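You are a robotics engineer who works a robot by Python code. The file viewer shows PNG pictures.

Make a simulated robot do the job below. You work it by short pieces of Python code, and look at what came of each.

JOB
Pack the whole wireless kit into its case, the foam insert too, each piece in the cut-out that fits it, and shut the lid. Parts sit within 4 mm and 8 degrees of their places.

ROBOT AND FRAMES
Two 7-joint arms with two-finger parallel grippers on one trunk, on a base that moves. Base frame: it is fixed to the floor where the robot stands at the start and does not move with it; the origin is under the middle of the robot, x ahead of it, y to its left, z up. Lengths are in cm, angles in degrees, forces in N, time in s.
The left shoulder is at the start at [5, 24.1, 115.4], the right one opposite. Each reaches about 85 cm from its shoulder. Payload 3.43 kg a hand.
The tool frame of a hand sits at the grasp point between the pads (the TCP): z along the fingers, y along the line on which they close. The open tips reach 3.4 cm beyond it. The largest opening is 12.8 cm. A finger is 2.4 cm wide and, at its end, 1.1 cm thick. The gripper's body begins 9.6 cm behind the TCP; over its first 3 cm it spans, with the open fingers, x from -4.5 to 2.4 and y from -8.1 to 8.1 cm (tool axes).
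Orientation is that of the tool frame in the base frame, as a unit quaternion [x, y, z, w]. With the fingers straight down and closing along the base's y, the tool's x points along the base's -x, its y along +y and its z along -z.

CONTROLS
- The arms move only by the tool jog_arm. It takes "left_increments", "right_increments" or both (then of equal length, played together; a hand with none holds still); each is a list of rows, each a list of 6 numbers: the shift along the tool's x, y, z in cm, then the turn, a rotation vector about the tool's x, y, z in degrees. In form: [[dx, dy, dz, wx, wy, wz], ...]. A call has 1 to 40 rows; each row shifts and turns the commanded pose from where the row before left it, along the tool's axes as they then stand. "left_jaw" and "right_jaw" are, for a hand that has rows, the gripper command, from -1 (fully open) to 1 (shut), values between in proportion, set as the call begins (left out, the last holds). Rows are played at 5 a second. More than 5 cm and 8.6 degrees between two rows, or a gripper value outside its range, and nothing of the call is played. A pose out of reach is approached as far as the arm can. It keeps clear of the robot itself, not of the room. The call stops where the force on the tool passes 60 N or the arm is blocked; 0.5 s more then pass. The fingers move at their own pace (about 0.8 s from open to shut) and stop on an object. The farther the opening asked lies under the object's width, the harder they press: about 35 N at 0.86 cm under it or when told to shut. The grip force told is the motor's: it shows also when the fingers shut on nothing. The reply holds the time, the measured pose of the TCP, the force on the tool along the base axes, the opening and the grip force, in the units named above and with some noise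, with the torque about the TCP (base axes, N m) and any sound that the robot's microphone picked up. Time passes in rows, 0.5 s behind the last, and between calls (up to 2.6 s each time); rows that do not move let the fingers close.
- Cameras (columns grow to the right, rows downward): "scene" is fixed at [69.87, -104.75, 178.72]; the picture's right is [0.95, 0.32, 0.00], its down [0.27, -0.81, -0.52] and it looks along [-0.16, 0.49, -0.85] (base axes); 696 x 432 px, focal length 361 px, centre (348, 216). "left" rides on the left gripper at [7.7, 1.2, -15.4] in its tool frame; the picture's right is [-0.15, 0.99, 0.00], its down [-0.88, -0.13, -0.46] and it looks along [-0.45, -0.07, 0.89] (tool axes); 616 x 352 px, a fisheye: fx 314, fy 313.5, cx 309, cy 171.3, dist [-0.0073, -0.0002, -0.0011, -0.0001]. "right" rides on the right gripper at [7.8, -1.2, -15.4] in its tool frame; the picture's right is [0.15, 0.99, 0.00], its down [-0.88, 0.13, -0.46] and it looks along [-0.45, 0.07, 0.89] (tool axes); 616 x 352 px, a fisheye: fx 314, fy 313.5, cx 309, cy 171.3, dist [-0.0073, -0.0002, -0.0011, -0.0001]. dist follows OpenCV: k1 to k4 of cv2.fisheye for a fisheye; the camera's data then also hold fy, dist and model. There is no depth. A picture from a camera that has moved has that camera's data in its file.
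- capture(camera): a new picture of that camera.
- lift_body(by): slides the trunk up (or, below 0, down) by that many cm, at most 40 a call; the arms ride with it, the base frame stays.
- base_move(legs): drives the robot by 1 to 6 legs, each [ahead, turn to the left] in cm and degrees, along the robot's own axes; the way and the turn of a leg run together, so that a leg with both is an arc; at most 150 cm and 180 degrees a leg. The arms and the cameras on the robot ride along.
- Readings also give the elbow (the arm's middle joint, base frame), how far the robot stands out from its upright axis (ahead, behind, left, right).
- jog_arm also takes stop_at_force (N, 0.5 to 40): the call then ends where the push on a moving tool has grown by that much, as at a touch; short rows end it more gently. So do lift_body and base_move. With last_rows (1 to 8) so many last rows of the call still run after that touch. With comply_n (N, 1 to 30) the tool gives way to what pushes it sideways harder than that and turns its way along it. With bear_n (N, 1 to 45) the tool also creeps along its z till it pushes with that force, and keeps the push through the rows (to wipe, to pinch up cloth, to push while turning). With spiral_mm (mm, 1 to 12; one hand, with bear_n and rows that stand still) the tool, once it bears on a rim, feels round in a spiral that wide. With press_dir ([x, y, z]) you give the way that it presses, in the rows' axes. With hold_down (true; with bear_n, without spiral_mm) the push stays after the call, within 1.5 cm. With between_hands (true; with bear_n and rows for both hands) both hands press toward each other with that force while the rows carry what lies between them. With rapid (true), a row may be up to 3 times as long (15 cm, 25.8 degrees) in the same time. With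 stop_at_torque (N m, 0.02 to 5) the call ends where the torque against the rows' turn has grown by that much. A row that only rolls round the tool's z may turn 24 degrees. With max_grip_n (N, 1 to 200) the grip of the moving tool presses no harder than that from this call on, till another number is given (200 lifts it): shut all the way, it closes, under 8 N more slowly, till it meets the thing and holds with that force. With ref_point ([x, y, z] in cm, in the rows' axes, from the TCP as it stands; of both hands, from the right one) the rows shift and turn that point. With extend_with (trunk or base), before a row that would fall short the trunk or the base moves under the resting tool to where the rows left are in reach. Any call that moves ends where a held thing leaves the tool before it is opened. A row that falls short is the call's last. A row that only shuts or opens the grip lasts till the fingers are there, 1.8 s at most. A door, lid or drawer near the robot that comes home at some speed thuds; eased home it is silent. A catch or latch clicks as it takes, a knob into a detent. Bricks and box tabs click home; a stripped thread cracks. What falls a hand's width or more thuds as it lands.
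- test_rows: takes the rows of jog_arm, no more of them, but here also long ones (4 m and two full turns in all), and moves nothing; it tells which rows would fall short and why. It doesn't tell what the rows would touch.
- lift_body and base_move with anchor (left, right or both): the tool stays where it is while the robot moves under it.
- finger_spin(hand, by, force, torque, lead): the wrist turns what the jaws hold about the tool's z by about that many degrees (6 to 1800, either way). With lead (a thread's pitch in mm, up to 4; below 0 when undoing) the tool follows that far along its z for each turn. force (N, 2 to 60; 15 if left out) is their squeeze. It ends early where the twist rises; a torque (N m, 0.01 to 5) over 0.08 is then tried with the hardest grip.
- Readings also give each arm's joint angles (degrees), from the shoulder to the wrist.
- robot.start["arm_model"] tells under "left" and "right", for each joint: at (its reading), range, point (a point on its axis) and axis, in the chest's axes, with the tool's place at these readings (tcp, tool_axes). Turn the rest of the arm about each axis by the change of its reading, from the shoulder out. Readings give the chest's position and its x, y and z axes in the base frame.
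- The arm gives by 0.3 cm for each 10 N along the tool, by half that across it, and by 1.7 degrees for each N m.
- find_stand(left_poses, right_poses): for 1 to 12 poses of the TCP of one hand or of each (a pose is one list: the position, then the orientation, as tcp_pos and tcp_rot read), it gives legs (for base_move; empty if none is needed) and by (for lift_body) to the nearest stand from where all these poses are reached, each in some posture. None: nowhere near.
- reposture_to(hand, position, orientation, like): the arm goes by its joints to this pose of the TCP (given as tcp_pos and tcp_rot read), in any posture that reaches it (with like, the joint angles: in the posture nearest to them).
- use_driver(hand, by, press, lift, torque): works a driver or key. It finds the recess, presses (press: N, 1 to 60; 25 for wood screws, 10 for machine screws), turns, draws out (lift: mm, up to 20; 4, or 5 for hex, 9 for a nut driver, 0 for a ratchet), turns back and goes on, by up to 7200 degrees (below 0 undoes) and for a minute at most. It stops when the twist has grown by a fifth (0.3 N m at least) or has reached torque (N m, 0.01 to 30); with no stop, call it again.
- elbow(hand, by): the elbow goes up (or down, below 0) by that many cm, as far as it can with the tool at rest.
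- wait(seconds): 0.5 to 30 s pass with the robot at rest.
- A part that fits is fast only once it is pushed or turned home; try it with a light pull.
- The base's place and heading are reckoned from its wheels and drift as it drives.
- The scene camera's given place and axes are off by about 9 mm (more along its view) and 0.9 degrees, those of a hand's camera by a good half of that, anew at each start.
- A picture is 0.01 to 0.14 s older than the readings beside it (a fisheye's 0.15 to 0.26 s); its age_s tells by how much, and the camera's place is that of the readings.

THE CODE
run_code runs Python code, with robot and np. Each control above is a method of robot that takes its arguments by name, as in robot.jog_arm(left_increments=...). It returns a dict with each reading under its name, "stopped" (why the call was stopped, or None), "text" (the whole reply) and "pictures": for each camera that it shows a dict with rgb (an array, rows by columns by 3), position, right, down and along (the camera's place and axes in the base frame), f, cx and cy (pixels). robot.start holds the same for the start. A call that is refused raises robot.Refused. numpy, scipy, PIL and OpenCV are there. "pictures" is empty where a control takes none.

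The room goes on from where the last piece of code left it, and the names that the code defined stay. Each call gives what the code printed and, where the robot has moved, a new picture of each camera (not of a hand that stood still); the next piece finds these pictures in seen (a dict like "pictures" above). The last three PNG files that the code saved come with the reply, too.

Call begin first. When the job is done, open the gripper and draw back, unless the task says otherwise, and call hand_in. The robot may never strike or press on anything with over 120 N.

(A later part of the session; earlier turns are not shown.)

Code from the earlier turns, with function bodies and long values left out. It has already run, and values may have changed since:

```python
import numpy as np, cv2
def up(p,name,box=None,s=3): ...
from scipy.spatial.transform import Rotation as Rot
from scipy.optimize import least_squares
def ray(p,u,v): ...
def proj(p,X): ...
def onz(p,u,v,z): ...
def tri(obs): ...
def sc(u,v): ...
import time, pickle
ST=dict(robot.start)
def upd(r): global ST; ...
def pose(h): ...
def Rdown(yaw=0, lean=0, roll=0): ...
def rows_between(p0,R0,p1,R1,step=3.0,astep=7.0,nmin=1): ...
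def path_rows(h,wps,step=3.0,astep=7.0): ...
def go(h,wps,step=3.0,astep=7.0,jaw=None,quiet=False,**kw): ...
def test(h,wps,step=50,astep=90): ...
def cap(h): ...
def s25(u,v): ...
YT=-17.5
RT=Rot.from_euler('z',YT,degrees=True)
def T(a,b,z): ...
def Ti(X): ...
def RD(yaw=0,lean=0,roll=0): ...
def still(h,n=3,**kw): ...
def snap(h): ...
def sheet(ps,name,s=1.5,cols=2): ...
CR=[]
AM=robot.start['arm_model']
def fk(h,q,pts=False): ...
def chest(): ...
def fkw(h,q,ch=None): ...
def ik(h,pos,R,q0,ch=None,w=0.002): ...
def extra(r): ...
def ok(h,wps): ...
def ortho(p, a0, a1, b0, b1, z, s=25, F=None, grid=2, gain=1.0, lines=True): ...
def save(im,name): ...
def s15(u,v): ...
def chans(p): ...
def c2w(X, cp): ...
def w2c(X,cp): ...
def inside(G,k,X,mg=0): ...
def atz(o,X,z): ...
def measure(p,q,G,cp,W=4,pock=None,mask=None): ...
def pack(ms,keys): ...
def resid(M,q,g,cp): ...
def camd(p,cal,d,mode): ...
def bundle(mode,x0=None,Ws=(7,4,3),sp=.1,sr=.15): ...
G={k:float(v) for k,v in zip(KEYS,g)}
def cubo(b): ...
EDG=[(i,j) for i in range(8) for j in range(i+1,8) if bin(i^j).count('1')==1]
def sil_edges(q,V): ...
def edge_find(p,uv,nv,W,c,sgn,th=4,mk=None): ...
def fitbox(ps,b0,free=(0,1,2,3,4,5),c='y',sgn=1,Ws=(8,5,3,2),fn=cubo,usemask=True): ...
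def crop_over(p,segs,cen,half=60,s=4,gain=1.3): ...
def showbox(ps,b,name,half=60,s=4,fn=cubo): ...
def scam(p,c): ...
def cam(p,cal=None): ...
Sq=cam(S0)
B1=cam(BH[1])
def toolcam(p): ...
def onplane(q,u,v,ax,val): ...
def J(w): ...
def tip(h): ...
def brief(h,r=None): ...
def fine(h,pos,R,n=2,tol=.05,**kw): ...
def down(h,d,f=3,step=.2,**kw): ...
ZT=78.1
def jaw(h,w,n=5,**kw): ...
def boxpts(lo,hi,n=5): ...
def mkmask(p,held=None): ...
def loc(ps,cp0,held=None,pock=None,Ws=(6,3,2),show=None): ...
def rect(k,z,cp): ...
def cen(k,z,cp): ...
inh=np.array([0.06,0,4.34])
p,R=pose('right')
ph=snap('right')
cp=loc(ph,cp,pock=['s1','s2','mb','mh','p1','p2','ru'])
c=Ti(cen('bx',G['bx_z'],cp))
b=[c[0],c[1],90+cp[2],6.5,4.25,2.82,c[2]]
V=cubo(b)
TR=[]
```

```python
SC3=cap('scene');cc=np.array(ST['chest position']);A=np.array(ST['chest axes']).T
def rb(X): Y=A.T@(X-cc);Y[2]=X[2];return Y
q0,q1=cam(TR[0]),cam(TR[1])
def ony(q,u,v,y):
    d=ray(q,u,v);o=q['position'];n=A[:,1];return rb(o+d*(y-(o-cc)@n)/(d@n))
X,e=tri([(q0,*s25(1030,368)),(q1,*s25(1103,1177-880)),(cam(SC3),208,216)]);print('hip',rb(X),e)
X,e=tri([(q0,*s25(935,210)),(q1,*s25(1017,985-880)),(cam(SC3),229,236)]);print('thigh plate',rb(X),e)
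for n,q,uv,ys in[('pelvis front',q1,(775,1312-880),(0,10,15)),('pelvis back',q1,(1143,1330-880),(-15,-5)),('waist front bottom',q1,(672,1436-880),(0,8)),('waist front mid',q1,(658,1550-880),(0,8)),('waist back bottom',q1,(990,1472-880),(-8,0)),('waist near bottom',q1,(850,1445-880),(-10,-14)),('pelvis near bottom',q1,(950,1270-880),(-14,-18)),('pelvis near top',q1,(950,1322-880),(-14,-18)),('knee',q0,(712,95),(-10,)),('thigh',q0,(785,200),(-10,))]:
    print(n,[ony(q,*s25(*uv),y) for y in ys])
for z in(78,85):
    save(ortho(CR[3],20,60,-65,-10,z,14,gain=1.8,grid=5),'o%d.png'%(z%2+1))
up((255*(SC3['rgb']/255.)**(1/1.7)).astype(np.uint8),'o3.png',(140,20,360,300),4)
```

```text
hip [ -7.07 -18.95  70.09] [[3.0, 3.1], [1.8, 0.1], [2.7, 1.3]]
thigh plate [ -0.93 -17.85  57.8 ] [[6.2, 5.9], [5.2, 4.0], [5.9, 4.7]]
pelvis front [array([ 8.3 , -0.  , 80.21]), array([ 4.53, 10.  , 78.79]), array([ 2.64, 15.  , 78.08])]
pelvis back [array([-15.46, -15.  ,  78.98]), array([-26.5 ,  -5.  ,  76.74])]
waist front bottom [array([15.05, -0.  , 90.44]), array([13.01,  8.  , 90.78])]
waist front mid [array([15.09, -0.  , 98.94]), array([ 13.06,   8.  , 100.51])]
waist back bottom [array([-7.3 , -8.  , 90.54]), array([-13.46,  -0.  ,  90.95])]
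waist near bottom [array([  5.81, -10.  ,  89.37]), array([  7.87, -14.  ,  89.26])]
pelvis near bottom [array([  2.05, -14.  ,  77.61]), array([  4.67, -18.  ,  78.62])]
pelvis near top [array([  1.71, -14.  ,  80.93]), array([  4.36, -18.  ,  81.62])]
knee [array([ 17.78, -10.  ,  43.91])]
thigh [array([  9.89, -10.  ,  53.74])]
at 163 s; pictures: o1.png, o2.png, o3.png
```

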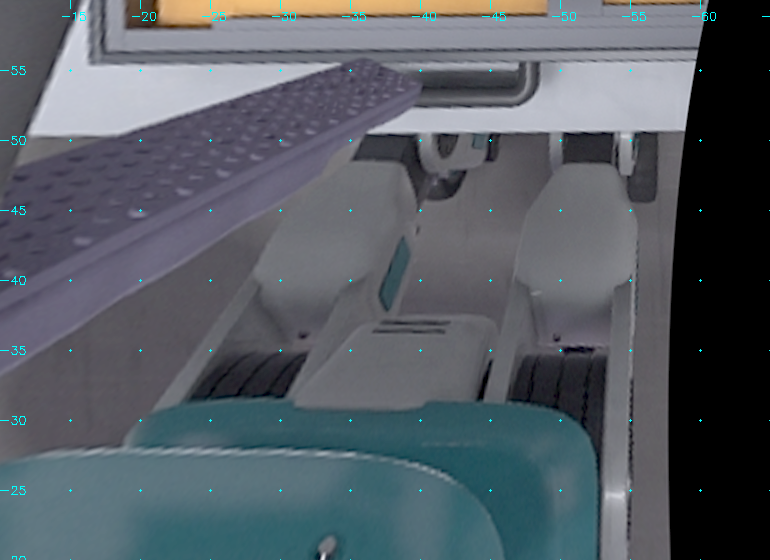

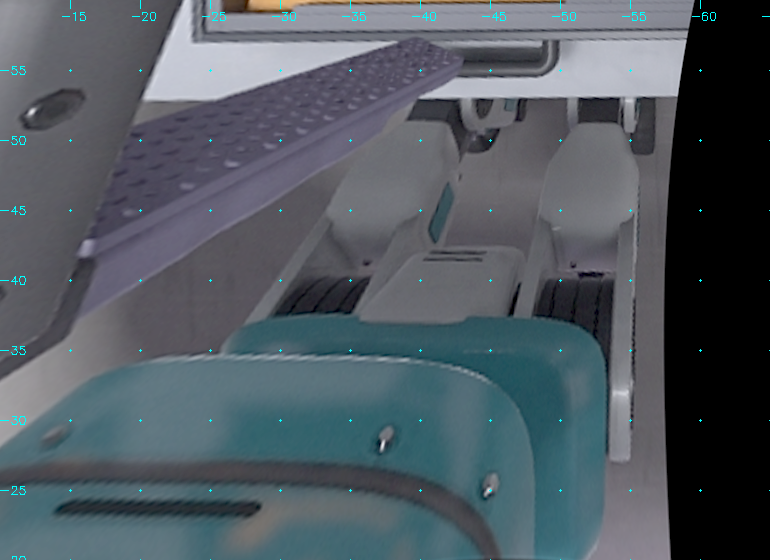

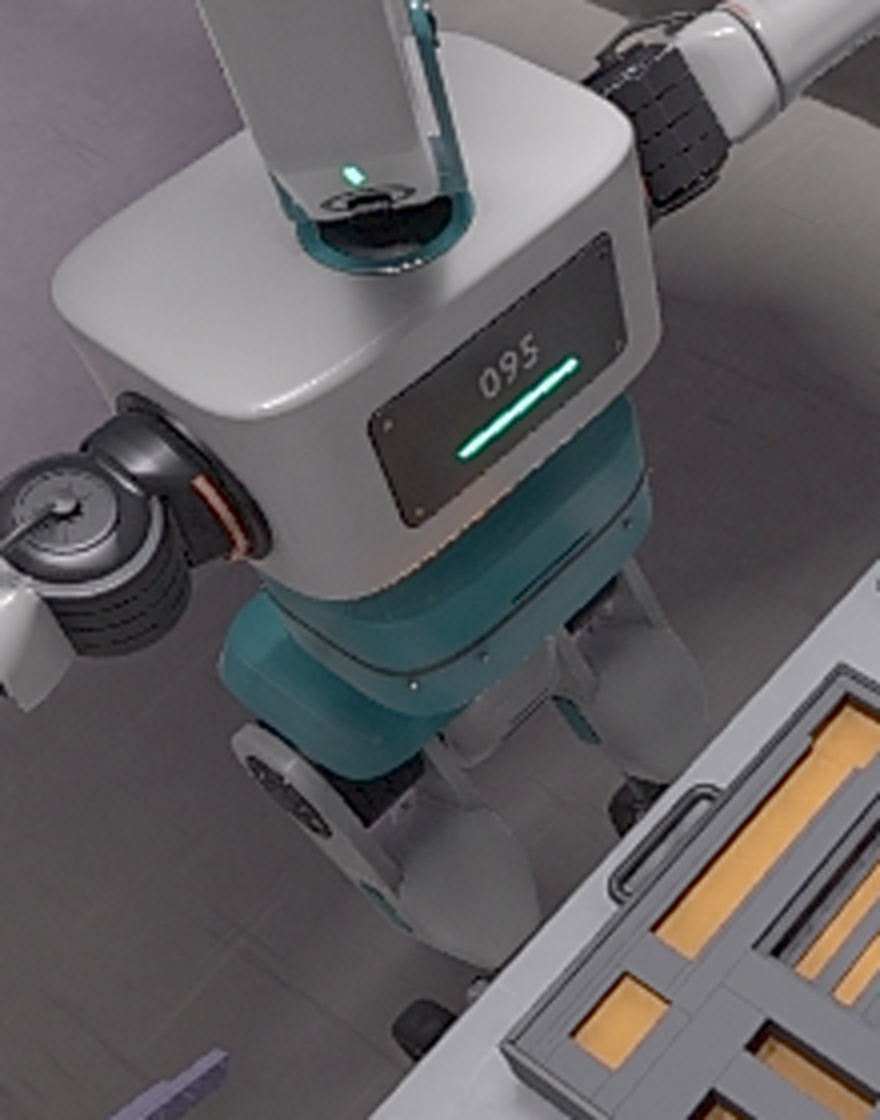

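```python
go('right',[(T(55,-72,100),RD(100,45)),(T(60,-66,104),RD(90,72))])
WR=[]
go('left',[(T(62,-32,98),RD(0))]);WR.append(snap('right'));WR[-1]['q']=list(ST['left_joint angles']);WR[-1]['l']=pose('left')
go('left',[(T(62,-32,98),RD(90))]);WR.append(snap('right'));WR[-1]['q']=list(ST['left_joint angles']);WR[-1]['l']=pose('left')
def vert(p,b,a0,a1,z0,z1,s=16):
    q=cam(p);A_=a0+(np.arange(int((a1-a0)*s))+.5)/s;Z_=z1-(np.arange(int((z1-z0)*s))+.5)/s
    AA,ZZ=np.meshgrid(A_,Z_);uv=proj(q,RT.apply(np.stack([AA.ravel(),np.full(AA.size,b),ZZ.ravel()],1))).reshape(*AA.shape,2).astype(np.float32)
    im=cv2.remap(p['rgb'],uv[...,0],uv[...,1],cv2.INTER_CUBIC);im=np.ascontiguousarray((255*(im/255.)**(1/1.5)).astype(np.uint8))
    for a in np.arange(a0,a1,5):
        cv2.putText(im,'%g'%a,(int((a-a0)*s),14),0,.45,(0,255,255),1)
        for z in np.arange(z0,z1,5): cv2.circle(im,(int((a-a0)*s),int((z1-z)*s)),2,(0,255,255),-1);cv2.putText(im,'%g'%z,(2,int((z1-z)*s)),0,.45,(0,255,255),1)
    return im
save(np.hstack([vert(p,-32,42,92,90,140) for p in WR]),'o1.png')
for p in WR: print(Ti(fkw('left',p['q'])[2]))
```

```text
right t 165.2 T [ 60.22 -66.15 103.87] zax [-0.    0.95 -0.31] yaw 90.0 F [ 0.2 -0.4  0.6] open 12.8 grip 0.0 stop None
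   err [ 0.16 -0.21 -0.13] 0.5 deg
left t 167.7 T [ 61.81 -31.82  98.03] zax [-0.    0.01 -1.  ] yaw 0.0 F [-0.4 -0.2  0. ] open 12.82 grip 0.2 stop None
   err [-0.13  0.23  0.03] 0.3 deg
left t 171.6 T [ 61.92 -32.21  98.18] zax [ 0.  0. -1.] yaw 89.9 F [ 0.6  0.6 -0.3] open 12.82 grip 0.0 stop None
   err [-0.14 -0.18  0.18] 0.1 deg
[[ 32.5  -18.09 115.01]
 [ 32.61 -11.66 115.01]
 [ 40.46  -8.29 118.69]
 [ 59.59  -2.26 127.21]
 [ 61.6  -11.77 125.93]
 [ 61.87 -31.74 121.75]
 [ 61.87 -31.72 116.25]]
[[ 32.5  -18.09 115.01]
 [ 32.61 -11.66 115.01]
 [ 39.66  -8.98 120.45]
 [ 57.02  -4.47 132.83]
 [ 59.86 -13.4  129.95]
 [ 62.15 -31.99 121.85]
 [ 62.15 -31.99 116.35]]
at 173 s; pictures: scene, right, left, o1.png
```

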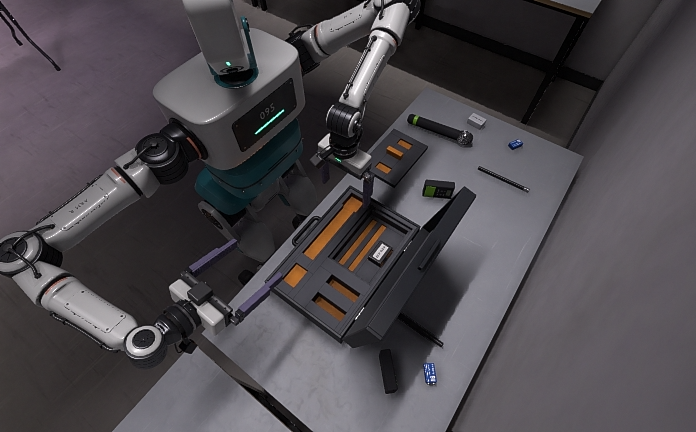

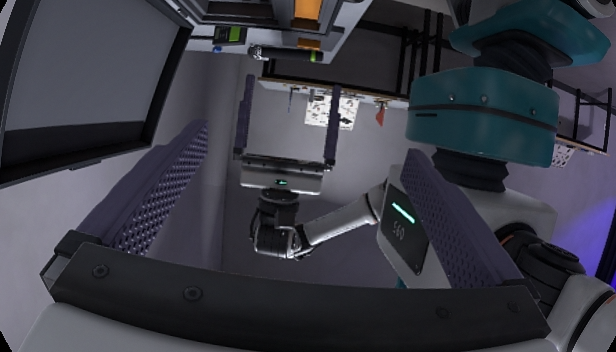

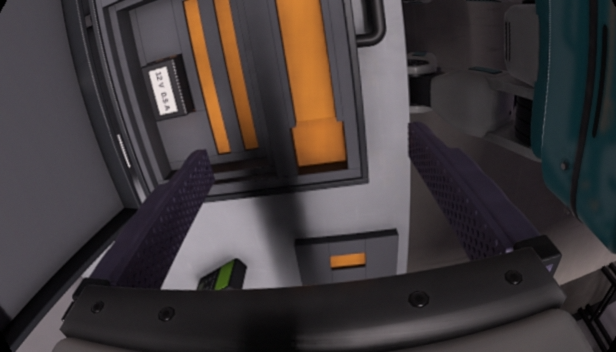

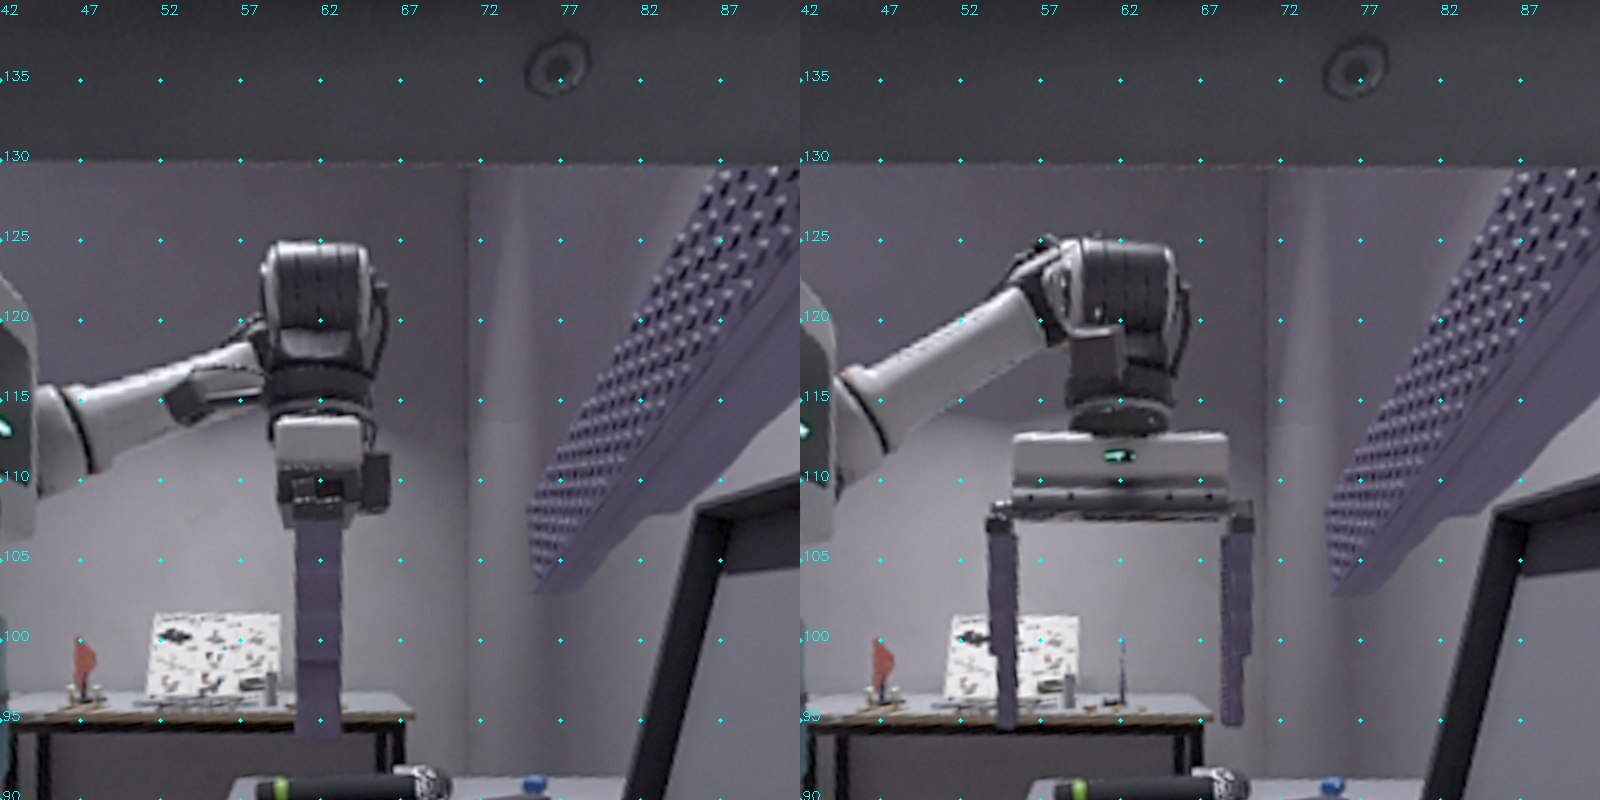

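```python
X,e=tri([(Sq,*sc(880,757)),(B1,*s25(1045,574))]);print('lip',Ti(X),e)
print('lip other end',Ti(onz(Sq,*sc(960,648),X[2])))
RTm=RT.as_matrix()
def sdbox(P_,c,ax,hs):
    d=np.abs((P_-c)@ax)-hs;return np.linalg.norm(np.maximum(d,0),axis=1)+np.minimum(d.max(1),0)
u=np.array([np.sin(np.radians(14)),0,np.cos(np.radians(14))]);v=np.array([u[2],0,-u[0]])
LAX=np.array([u,[0,1,0],v]).T
OBS={'lid':(np.array([88.15,-42.9,96.75]),LAX,np.array([13.1,20.3,1.8])),'lip':(np.array([92.2,-43,110.2]),LAX,np.array([1.3,6,0.8])),
 'wall':(np.array([166,0,100.]),np.eye(3),np.array([50,300,200.])),'case':(np.array([70,-43,81.5]),np.eye(3),np.array([13.2,20.3,3.]))}
def armspheres(h,q,ch,w=4):
    p,M,P_=fkw(h,q,ch);S_=[]
    for t in np.linspace(0,1,7):S_.append([*(P_[1]*(1-t)+P_[3]*t),4.8+.8*(t==1)])
    for t in np.linspace(0,1,13):S_.append([*(P_[3]*(1-t)+P_[5]*t),4.6-.8*t])
    L_=[(0,0,-23.6,4.3),(0,0,-20,4),(0,0,-17,3.8),(-2.5,0,-11.5,2.3),(8,0,-16.5,2.6),(5,0,-17.5,2.2)]+[(0,y,z,2.8) for y in(-4.6,-2,2,4.6) for z in(-11,-13.5)]+[(0,s*(w/2+.7),z,1.4) for s in(-1,1) for z in(-8,-5,-2,1)]
    for x,y,z,r in L_:S_.append([*(p+M@[x,y,z]),r])
    S_=np.array(S_);S_[:,:3]=S_[:,:3]@RTm;return S_
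def clear(h,q,ch,w=4,off=(0,0,0),obs=('lid','lip','wall')):
    S_=armspheres(h,q,ch,w);return np.min([sdbox(S_[:,:3]-off,*OBS[k])-S_[:,3] for k in obs],0)
def mkch(a,b,hd,z): return T(a,b,z),Rot.from_euler('z',YT+hd,degrees=True).as_matrix()
from scipy.optimize import minimize
def best(h,pos,R,ch,q0=None,w=4,marg=6):
    rg=np.array(AM[h]['range']);bb=None
    for q0_ in ([q0] if q0 is not None else [[90,60,-90,60,90,-90,0],[90,60,-90,60,-90,90,0],[120,90,-60,60,60,-90,100],[60,90,-60,60,90,-90,-100]]):
        q,e=ik(h,pos,R,np.array(q0_,float),ch)
        if e>.3:continue
        c,A=ch;pt=A.T@(pos-c);Mt=A.T@R.as_matrix()
        def f(q):
            p,M=fk(h,q);return np.r_[5*(p-pt),150*Rot.from_matrix(M.T@Mt).as_rotvec(),.1*np.maximum(0,10-clear(h,q,ch,w))]
        q=least_squares(f,np.clip(q,rg[:,0]+marg+.1,rg[:,1]-marg-.1),bounds=(rg[:,0]+marg,rg[:,1]-marg),max_nfev=25).x
        if np.linalg.norm(f(q)[:6])>1:continue
        c_=clear(h,q,ch,w)
        if bb is None or c_.min()>bb[0]:bb=(round(c_.min(),1),int(c_.argmin()),q.round(0))
    return bb
t0=time.time()
for st in[(31,-60,60,122),(31,-70,60,122),(31,-78,60,122),(29,-65,85,122)]:
    ch=mkch(*st);print(st,'shoulder',Ti(ch[0]+ch[1]@[5,-24.1,0]))
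    for a,yaw,lean,roll in[(101,0,-10,0),(101,0,-15,8),(102,180,0,0),(101,180,10,0),(101,180,10,-8)]:
        R=RD(yaw,lean,roll);pos=T(a,-47.4,78.5)-R.apply([0,0,3.4])
        print('  ',a,yaw,lean,roll,Ti(R.apply([0,0,1])),best('right',pos,R,ch))
print(time.time()-t0)
```

```text
lip [ 91.79 -47.04 110.32] [[0.0, 0.0], [0.1, 0.0]]
lip other end [ 92.06 -39.27 110.32]
(31, -60, 60, 122) shoulder [ 54.37 -67.72 122.  ]
   101 0 -10 0 [-0.17  0.   -0.98] (np.float64(0.3), 13, array([  91.,   53., -141.,   46.,  137.,  -64.,   37.]))
   101 0 -15 8 [-0.26  0.14 -0.96] (np.float64(0.1), 12, array([  87.,   55., -141.,   40.,  151.,  -67.,   25.]))
   102 180 0 0 [ 0.  0. -1.] (np.float64(-0.0), 15, array([  97.,   59., -141.,   62.,  -61.,   54.,   52.]))
   101 180 10 0 [-0.17  0.   -0.98] (np.float64(0.3), 13, array([  91.,   53., -141.,   46.,  137.,  -64., -143.]))
   101 180 10 -8 [-0.17  0.14 -0.98] (np.float64(0.5), 13, array([  93.,   60., -141.,   52.,  -39.,   58.,   33.]))
(31, -70, 60, 122) shoulder [ 54.37 -77.72 122.  ]
   101 0 -10 0 [-0.17  0.   -0.98] None
   101 0 -15 8 [-0.26  0.14 -0.96] None
   102 180 0 0 [ 0.  0. -1.] (np.float64(-1.5), 14, array([  88.,   40., -141.,   39.,  134.,  -59., -133.]))
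   101 180 10 0 [-0.17  0.   -0.98] None
   101 180 10 -8 [-0.17  0.14 -0.98] (np.float64(-1.8), 13, array([  82.,   41., -137.,   28.,  150.,  -66., -148.]))
(31, -78, 60, 122) shoulder [ 54.37 -85.72 122.  ]
   101 0 -10 0 [-0.17  0.   -0.98] None
   101 0 -15 8 [-0.26  0.14 -0.96] None
   102 180 0 0 [ 0.  0. -1.] None
   101 180 10 0 [-0.17  0.   -0.98] None
   101 180 10 -8 [-0.17  0.14 -0.98] None
(29, -65, 85, 122) shoulder [ 53.44 -62.12 122.  ]
   101 0 -10 0 [-0.17  0.   -0.98] (np.float64(0.2), 13, array([  95.,   87., -141.,   51.,  130.,  -65.,   35.]))
   101 0 -15 8 [-0.26  0.14 -0.96] (np.float64(0.3), 13, array([  85.,   86., -141.,   43.,  152.,  -66.,   20.]))
   102 180 0 0 [ 0.  0. -1.] (np.float64(0.1), 15, array([-13.,  98., -40.,  66., -54.,  48.,  45.]))
   101 180 10 0 [-0.17  0.   -0.98] (np.float64(0.2), 13, array([  95.,   87., -141.,   51.,  130.,  -65., -145.]))
   101 180 10 -8 [-0.17  0.14 -0.98] (np.float64(1.0), 14, array([ -32.,   97.,  -29.,   55.,  155.,  -55., -158.]))
24.47020411491394
at 173 s; pictures: none, as the robot has not moved
```

```python
go('right',[(T(58,-76,104),RD(45,20)),(T(60,-76,102),RD(0))])
go('left',[(T(62,-10,100),RD(30))])
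PM=[]
for pos,R in [(T(63,18,96),RD(10,0)),(T(68,14,94),RD(80,0)),(T(70,27,92),RD(15,10))]:
    if ok('left',(pos,R)):
        go('left',(pos,R));PM.append(snap('left'))
sheet(PM,'o1.png',1.5)
save(np.hstack([ortho(p,50,86,10,38,80,22,gain=1.3) for p in PM]),'o2.png')
```

```text
right t 176.8 T [ 59.84 -76.13 102.23] zax [ 0.   -0.01 -1.  ] yaw 0.0 F [ 0.  -0.1  0.8] open 12.8 grip 0.0 stop None
   err [-0.19 -0.08  0.23] 0.4 deg
left t 179.1 T [ 62.   -10.04  99.93] zax [-0.   -0.01 -1.  ] yaw 29.8 F [-0.2 -0.3  0.1] open 12.82 grip 0.1 stop None
   err [-0.01 -0.04 -0.07] 0.4 deg
left t 181.6 T [63.1  18.24 96.02] zax [-0.01 -0.   -1.  ] yaw 10.2 F [-0.2 -0.1  0. ] open 12.82 grip 0.2 stop None
   err [0.16 0.2  0.02] 0.5 deg
left t 186.4 T [67.9  14.06 94.06] zax [ 0. -0. -1.] yaw 79.9 F [0.4 0.2 0.2] open 12.82 grip 0.1 stop None
   err [-0.07  0.09  0.06] 0.3 deg
left t 189.9 T [69.97 26.77 92.08] zax [ 0.16  0.05 -0.99] yaw 15.0 F [-0.9  0.8  0.7] open 12.82 grip 0.1 stop None
   err [-0.1  -0.21  0.08] 0.4 deg
at 191 s; pictures: scene, right, left, o1.png, o2.png
```

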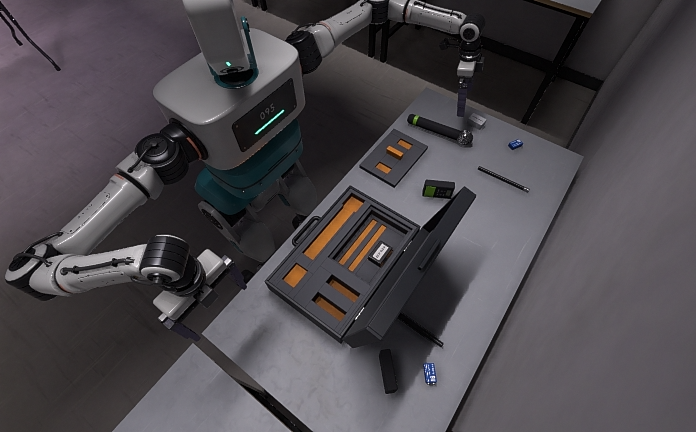

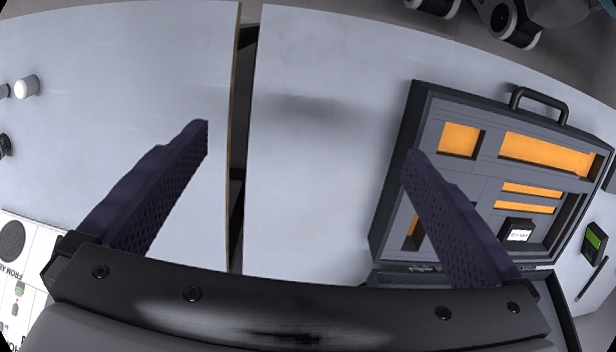

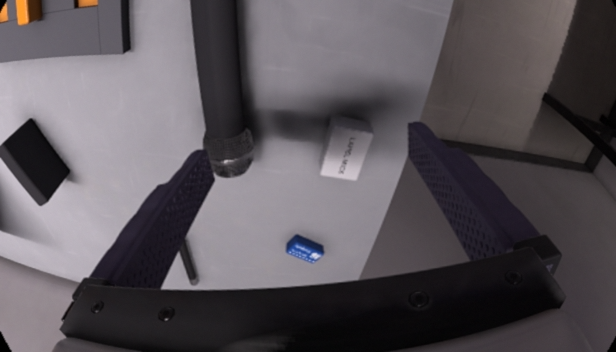

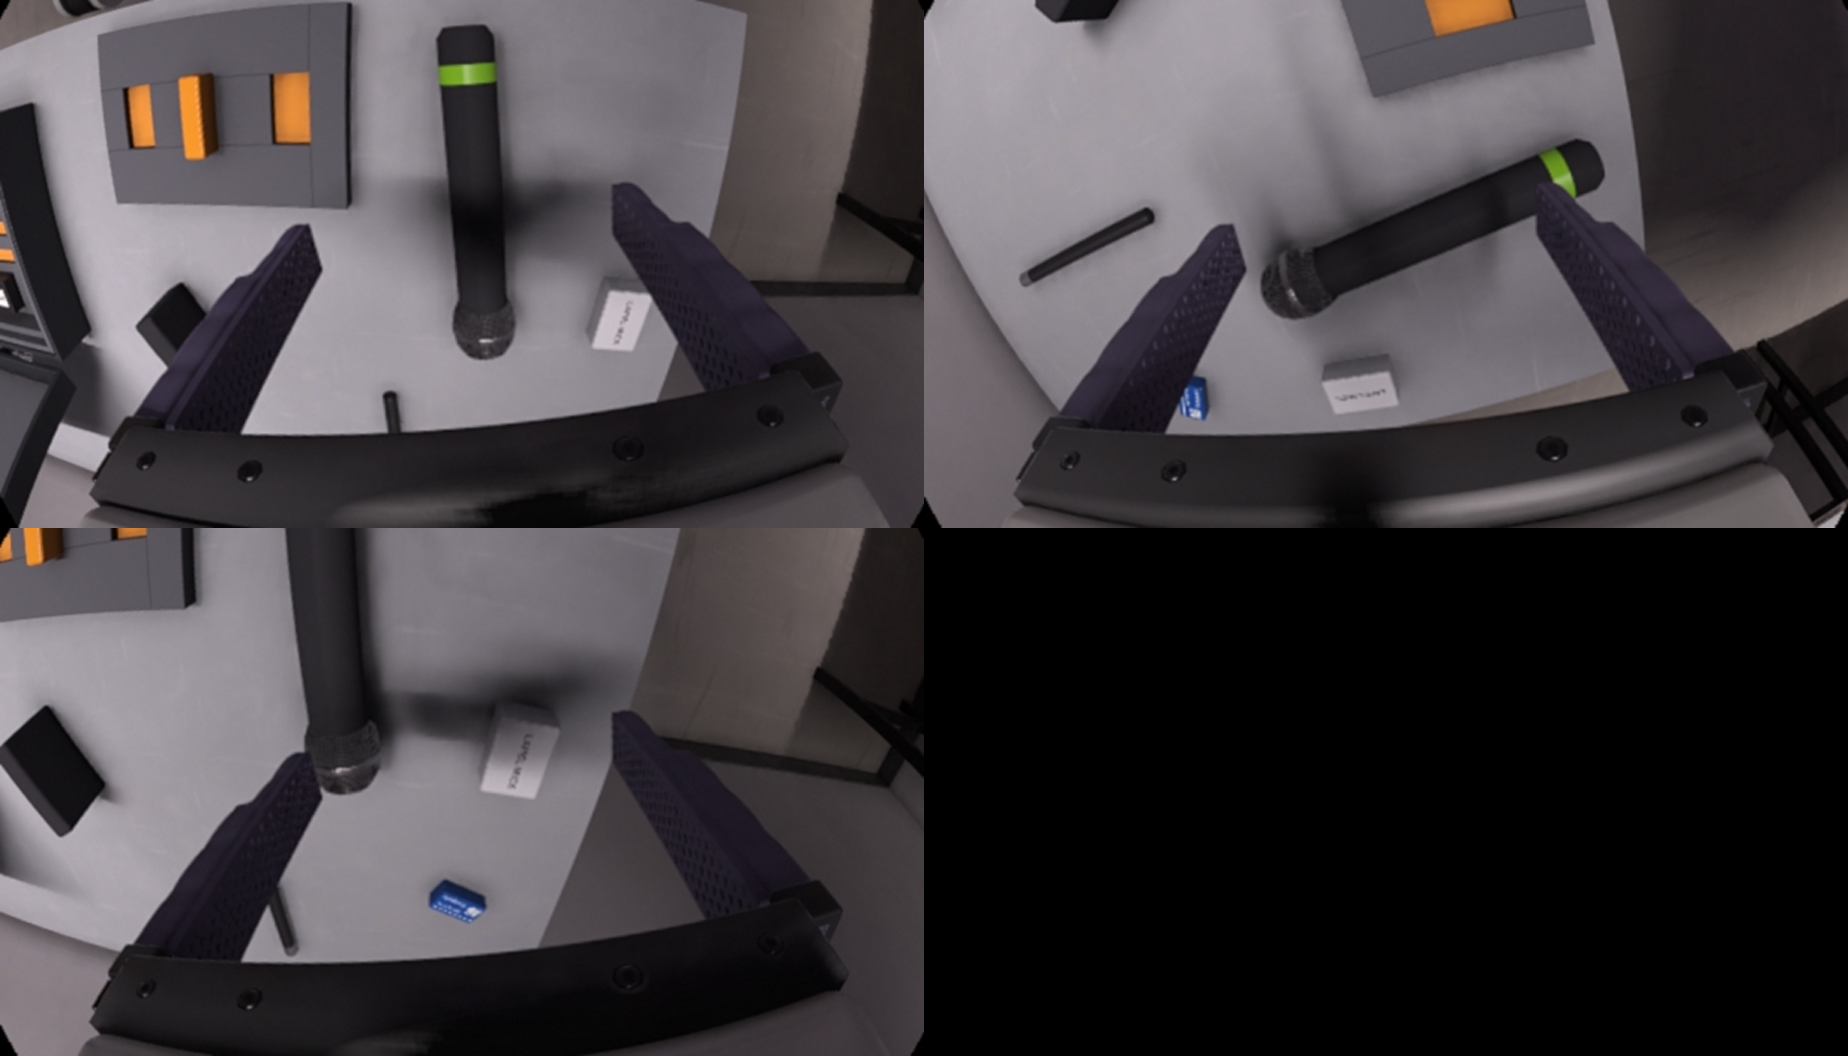

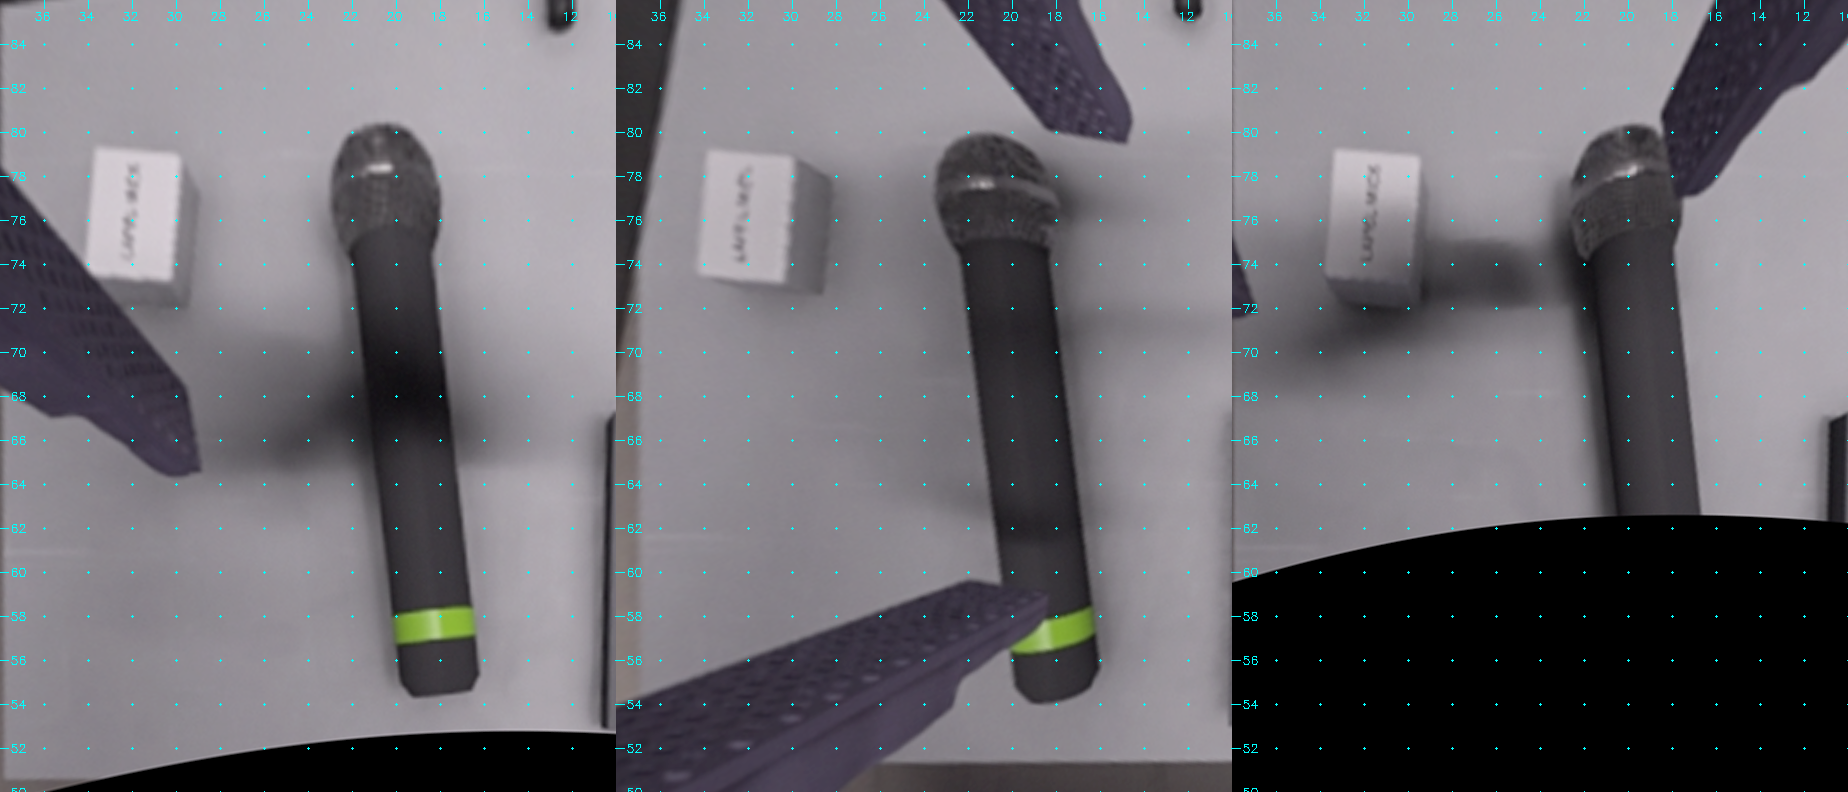

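```python
def hull_edges(q,V):
    d=V-q['position'];z=d.mean(0);z/=np.linalg.norm(z);x=np.cross(z,[.3,.5,.1]);x/=np.linalg.norm(x);y=np.cross(z,x)
    xy=np.stack([d@x/(d@z),d@y/(d@z)],1)*1000;idx=cv2.convexHull(xy.astype(np.float32),returnPoints=False).ravel()
    return [(idx[k],idx[(k+1)%len(idx)]) for k in range(len(idx))]
def fitshape(ps,fns,b0,free,c='y',sgn=1,Ws=(8,5,3,2),usemask=True,keep=None,th=4,pri=.05):
    b=np.array(b0,float);free=list(free)
    for W in Ws:
        obs=[]
        for p in ps:
            q=cam(p);mk=mkmask(p) if usemask and p['hand']!='scene' else None
            for fi,fn in enumerate(fns):
                V=fn(b);O=[]
                others=[cv2.convexHull(proj(q,g_(b)).astype(np.float32)) for gi,g_ in enumerate(fns) if gi!=fi]
                for i,j in hull_edges(q,V):
                    ln=np.linalg.norm(proj(q,V[i])-proj(q,V[j]));n=int(np.clip(ln/5,1,20))
                    if ln<.3:continue
                    for t in (np.arange(n)+.5)/n:
                        X=V[i]*(1-t)+V[j]*t;uv=proj(q,X);tv=proj(q,X+.01*(V[j]-V[i]))-uv;tv/=np.linalg.norm(tv);nv=np.array([-tv[1],tv[0]]);nv*=np.sign(nv@(uv-proj(q,X+.02*(V.mean(0)-X))))
                        if any(cv2.pointPolygonTest(o_,(float(uv[0]),float(uv[1])),True)>-4 for o_ in others):continue
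                        if keep and not keep(X,uv,p):continue
                        e=edge_find(p,uv,nv,W,c,sgn,th,mk=mk)
                        if e is not None:O.append((i,j,t,*e,*nv))
                if O:obs.append((q,fn,np.array(O)))
        def f(x):
            bb=b.copy();bb[free]=x;r=[]
            for q,fn,O in obs:
                V=fn(bb);X=V[O[:,0].astype(int)]*(1-O[:,2:3])+V[O[:,1].astype(int)]*O[:,2:3];r.append(np.sum((proj(q,X)-O[:,3:5])*O[:,5:7],1))
            return np.concatenate(r+[(x-np.array(b0)[free])*pri])
        s=least_squares(f,b[free],loss='soft_l1',f_scale=.5);b[free]=s.x
    print('fit',b,'n',len(s.fun),'med',np.median(np.abs(s.fun)).round(2));return b
def revol(b,prof,n=24):
    # b: a,b,z of the start, heading, pitch
    h,pt=np.radians(b[3]),np.radians(b[4]);d=np.array([np.cos(h)*np.cos(pt),np.sin(h)*np.cos(pt),np.sin(pt)]);x=np.array([-np.sin(h),np.cos(h),0]);y=np.cross(d,x)
    th=np.arange(n)*2*np.pi/n;c=np.cos(th)[:,None]*x+np.sin(th)[:,None]*y
    return np.vstack([b[:3]+s*d+r*c for s,r in prof])@RTm.T
def showshape(ps,fns,b,name,half=100,s=3):
    ims=[]
    for p in ps:
        q=cam(p);segs=[]
        for fn in fns:
            V=fn(b);segs+=[(V[i],V[j]) for i,j in hull_edges(q,V)]
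        ims.append(crop_over(p,segs,fns[0](b).mean(0),half,s))
    save(np.hstack(ims),name)
micbody=lambda b:revol(b,[(0,b[5]-.4),(.7,b[5]),(21,b[5])])
michead=lambda b:revol(b,[(b[6]-b[7]+b[7]*np.sin(a),b[7]*np.cos(a)) for a in np.radians([-30,-15,0,15,30,45,60,75,89])])
bM=fitshape(PM,[micbody,michead],[54.5,18.05,79.85,6.2,1.7,1.76,25,2.4],range(8))
showshape(PM[:2],[micbody,michead],bM,'o1.png',140,3)
bW=fitshape(PM,[cubo],[75.2,31,-2,5.6,3.85,2.4,ZT],range(6),sgn=0,Ws=(5,3,2),th=2)
showbox(PM,bW,'o2.png',45,6)
```

```text
fit [54.5  17.92 79.69  6.17  2.61  1.84 24.8   2.44] n 183 med 0.4
fit [75.86 31.56 -4.4   5.55  3.7   2.54 78.1 ] n 83 med 0.46
at 191 s; pictures: o1.png, o2.png
```

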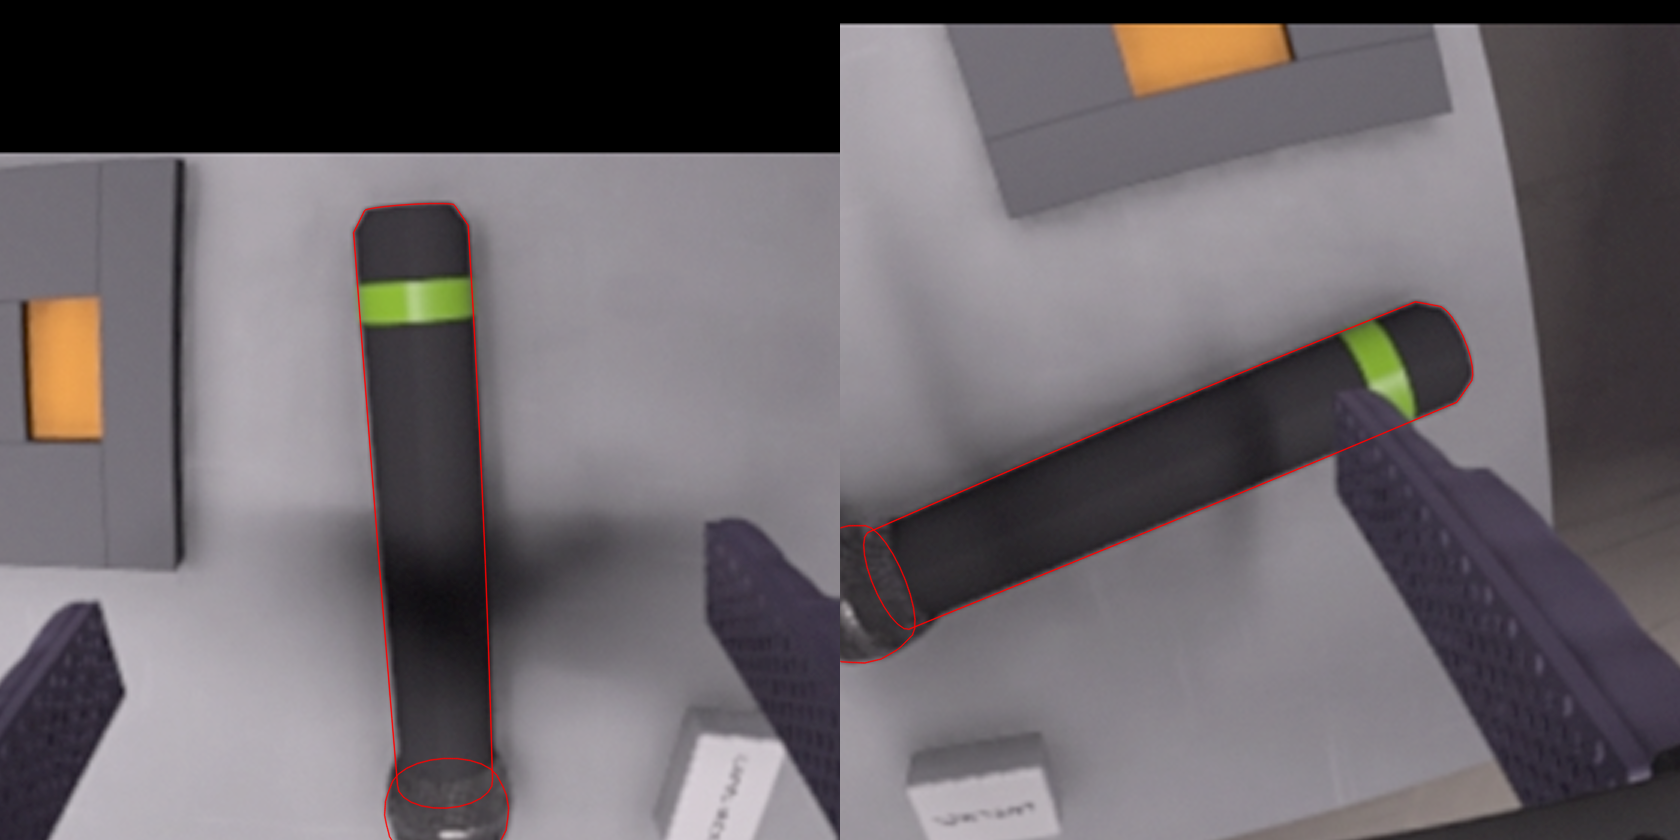

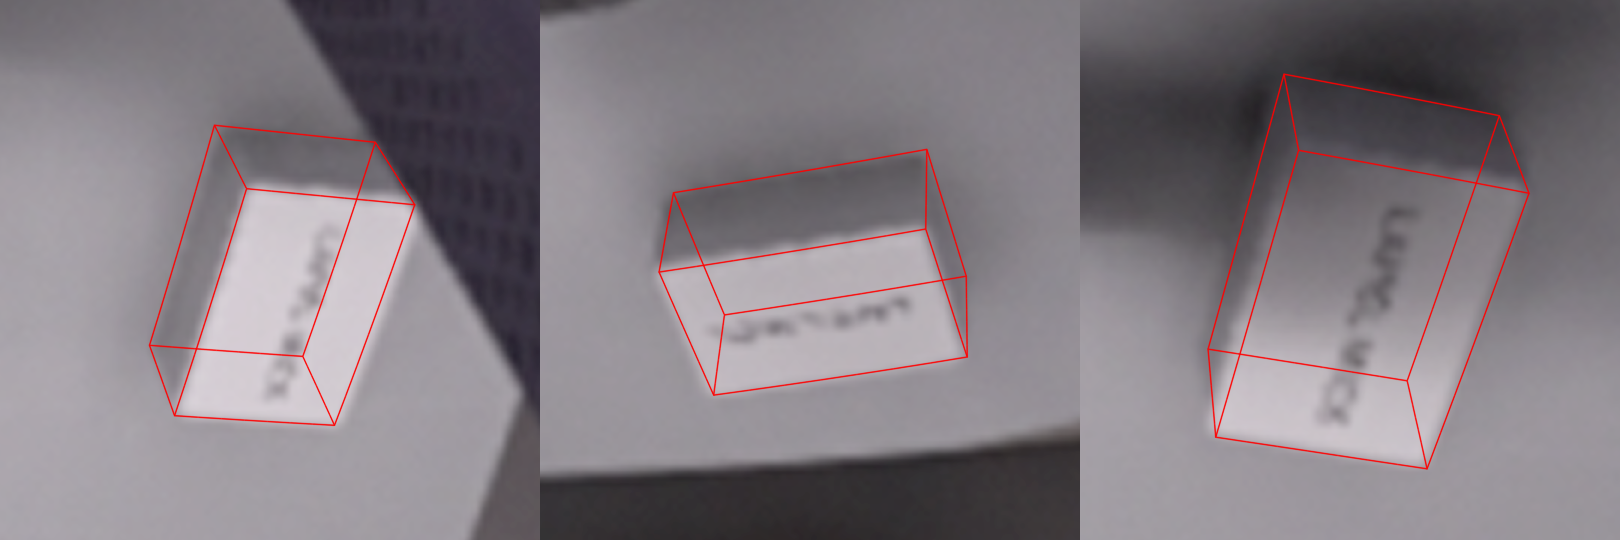

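```python
def axis_pt(b,s):
    h,pt=np.radians(b[3]),np.radians(b[4]);return RT.apply(b[:3]+s*np.array([np.cos(h)*np.cos(pt),np.sin(h)*np.cos(pt),np.sin(pt)]))
bM=fitshape(PM,[micbody,michead],[54.5,17.92,79.86,6.17,1.9,1.8,24.8,2.44],[0,1,3,5,6,7])
Rg=RD(bM[3],2);pg_=axis_pt(bM,13.2)-Rg.apply([0,0,2.6])
go('left',(T(62,18.7,89),RD(6.2,0)));p1=snap('left')
b1=fitshape([p1],[micbody,michead],bM,[0,1,3])
go('left',(pg_+[0,0,4],Rg),jaw=J(7))
go('left',(pg_+[0,0,.5],Rg),step=1,stop_at_force=5);fine('left',pg_,Rg)
p2=snap('left');b2=fitshape([p2],[micbody,michead],bM,[1,3])
showshape([p1,p2],[micbody,michead],bM,'o1.png',170,2)
```

```text
fit [54.52 17.89 79.86  6.29  1.9   1.83 24.85  2.46] n 180 med 0.54
left t 192.1 T [61.9  18.77 89.09] zax [ 0.01 -0.   -1.  ] yaw 6.1 F [ 0.8 -0.4 -0.9] open 12.82 grip 0.2 stop None
   err [-0.07  0.1   0.09] 0.4 deg
fit [54.39 17.96 79.86  6.59  1.9   1.83 24.85  2.46] n 58 med 0.15
left t 194.4 T [67.81 19.38 86.78] zax [ 0.03  0.   -1.  ] yaw 6.2 F [ 0.1 -0.3  0.4] open 7.03 grip 0.0 stop None
   err [ 0.27 -0.03 -0.12] 0.1 deg
left t 196.3 T [67.33 19.24 83.45] zax [ 0.03  0.   -1.  ] yaw 6.2 F [-0.2 -0.4 -0.1] open 7.03 grip 0.1 stop None
   err [-0.23 -0.02  0.05] 0.1 deg
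left t 197.4 T [67.62 19.46 82.78] zax [ 0.03  0.   -1.  ] yaw 6.2 F [0.1 0.9 0.6] open 7.03 grip 0.0 stop None
   err [ 0.08  0.14 -0.12] 0.07 deg
fit [54.52 17.89 79.86  6.59  1.9   1.83 24.85  2.46] n 34 med 0.18
at 198 s; pictures: scene, left, o1.png
```

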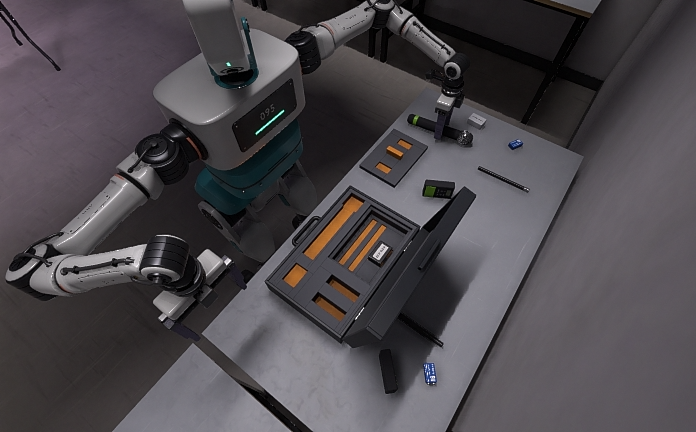

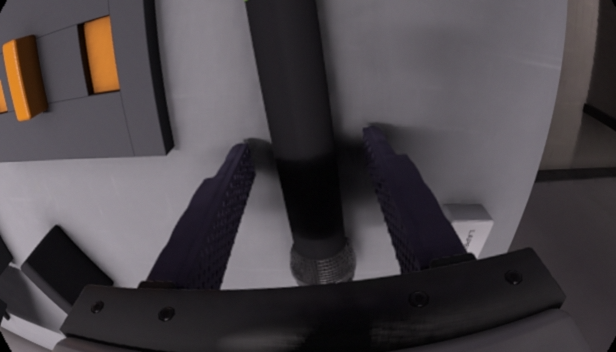

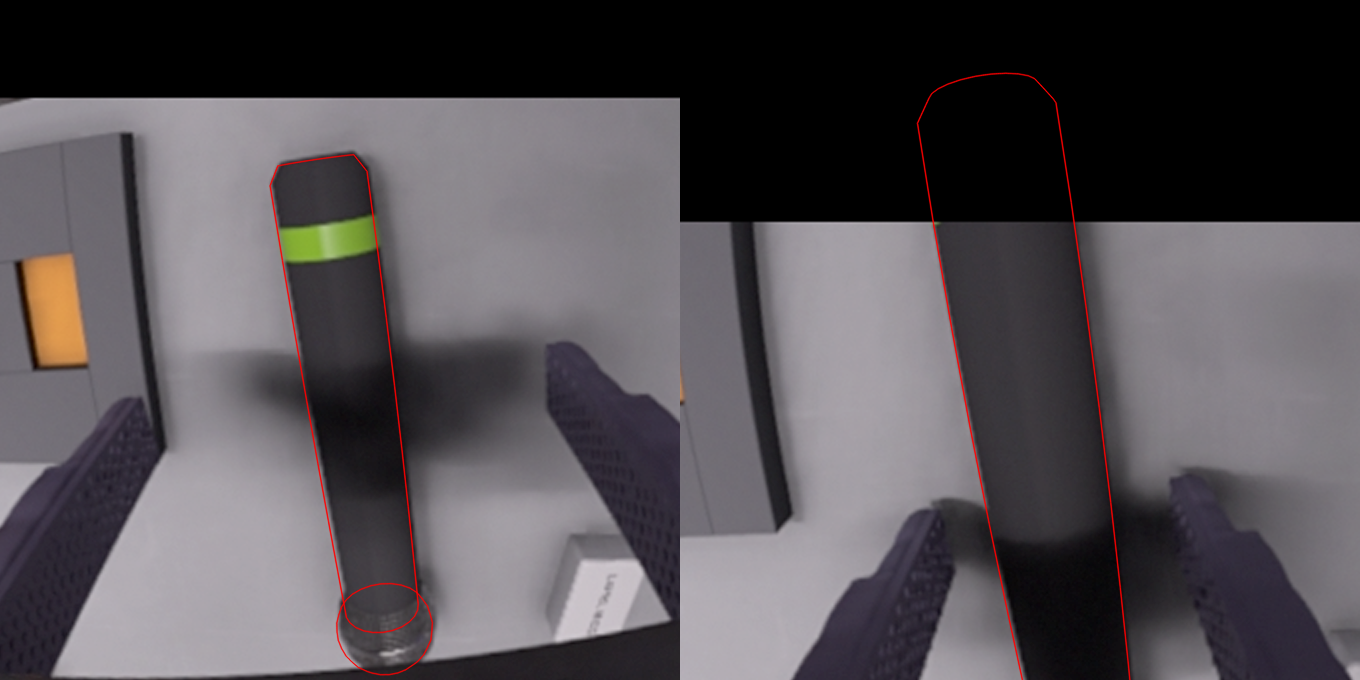

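```python
jaw('left',0,8,max_grip_n=30)
pg=snap('left');m0=np.array(ST['left_moment'])
bb=bM.copy();bb[0]=54.45;bb=fitshape([pg],[micbody,michead],bb,[1,3])
tailh=pg['R'].inv().apply(axis_pt(bb,0)-pg['tcp']);headh=pg['R'].inv().apply(axis_pt(bb,24.85)-pg['tcp']);print(tailh,headh)
go('left',(pg['tcp']+[0,0,4],pg['R']),step=1)
p3=snap('left');print(m0,ST['left_moment'],ST['left_wrist_force'])
save(np.hstack([cv2.resize(p['rgb'][:,200:420],None,fx=3,fy=3,interpolation=cv2.INTER_CUBIC) for p in(pg,p3)]),'o1.png')
```

```text
> left_mean force: [-0.07, -0.21, -0.01]
  > right_mean force: [0.15, 0.08, -0.11]
left t 201.4 T [67.6  19.46 82.79] zax [ 0.03  0.   -1.  ] yaw 6.2 F [-0.8 -0.5 -0.2] open 3.62 grip 27.9 stop None
fit [54.45 17.99 79.86  6.37  1.9   1.83 24.85  2.46] n 24 med 0.27
[13.33 -0.03  2.45] [-11.52   0.02   2.53]
left t 203.7 T [67.71 19.48 86.87] zax [ 0.04  0.   -1.  ] yaw 6.2 F [ 0.2  0.3 -2.2] open 3.62 grip 27.5 stop None
   err [ 0.11 -0.01  0.08] 0.0 deg
[-0.01 -0.02  0.03] [0.02, 0.0, 0.03] [0.6, 0.0, -2.6]
at 205 s; pictures: scene, left, o1.png
```

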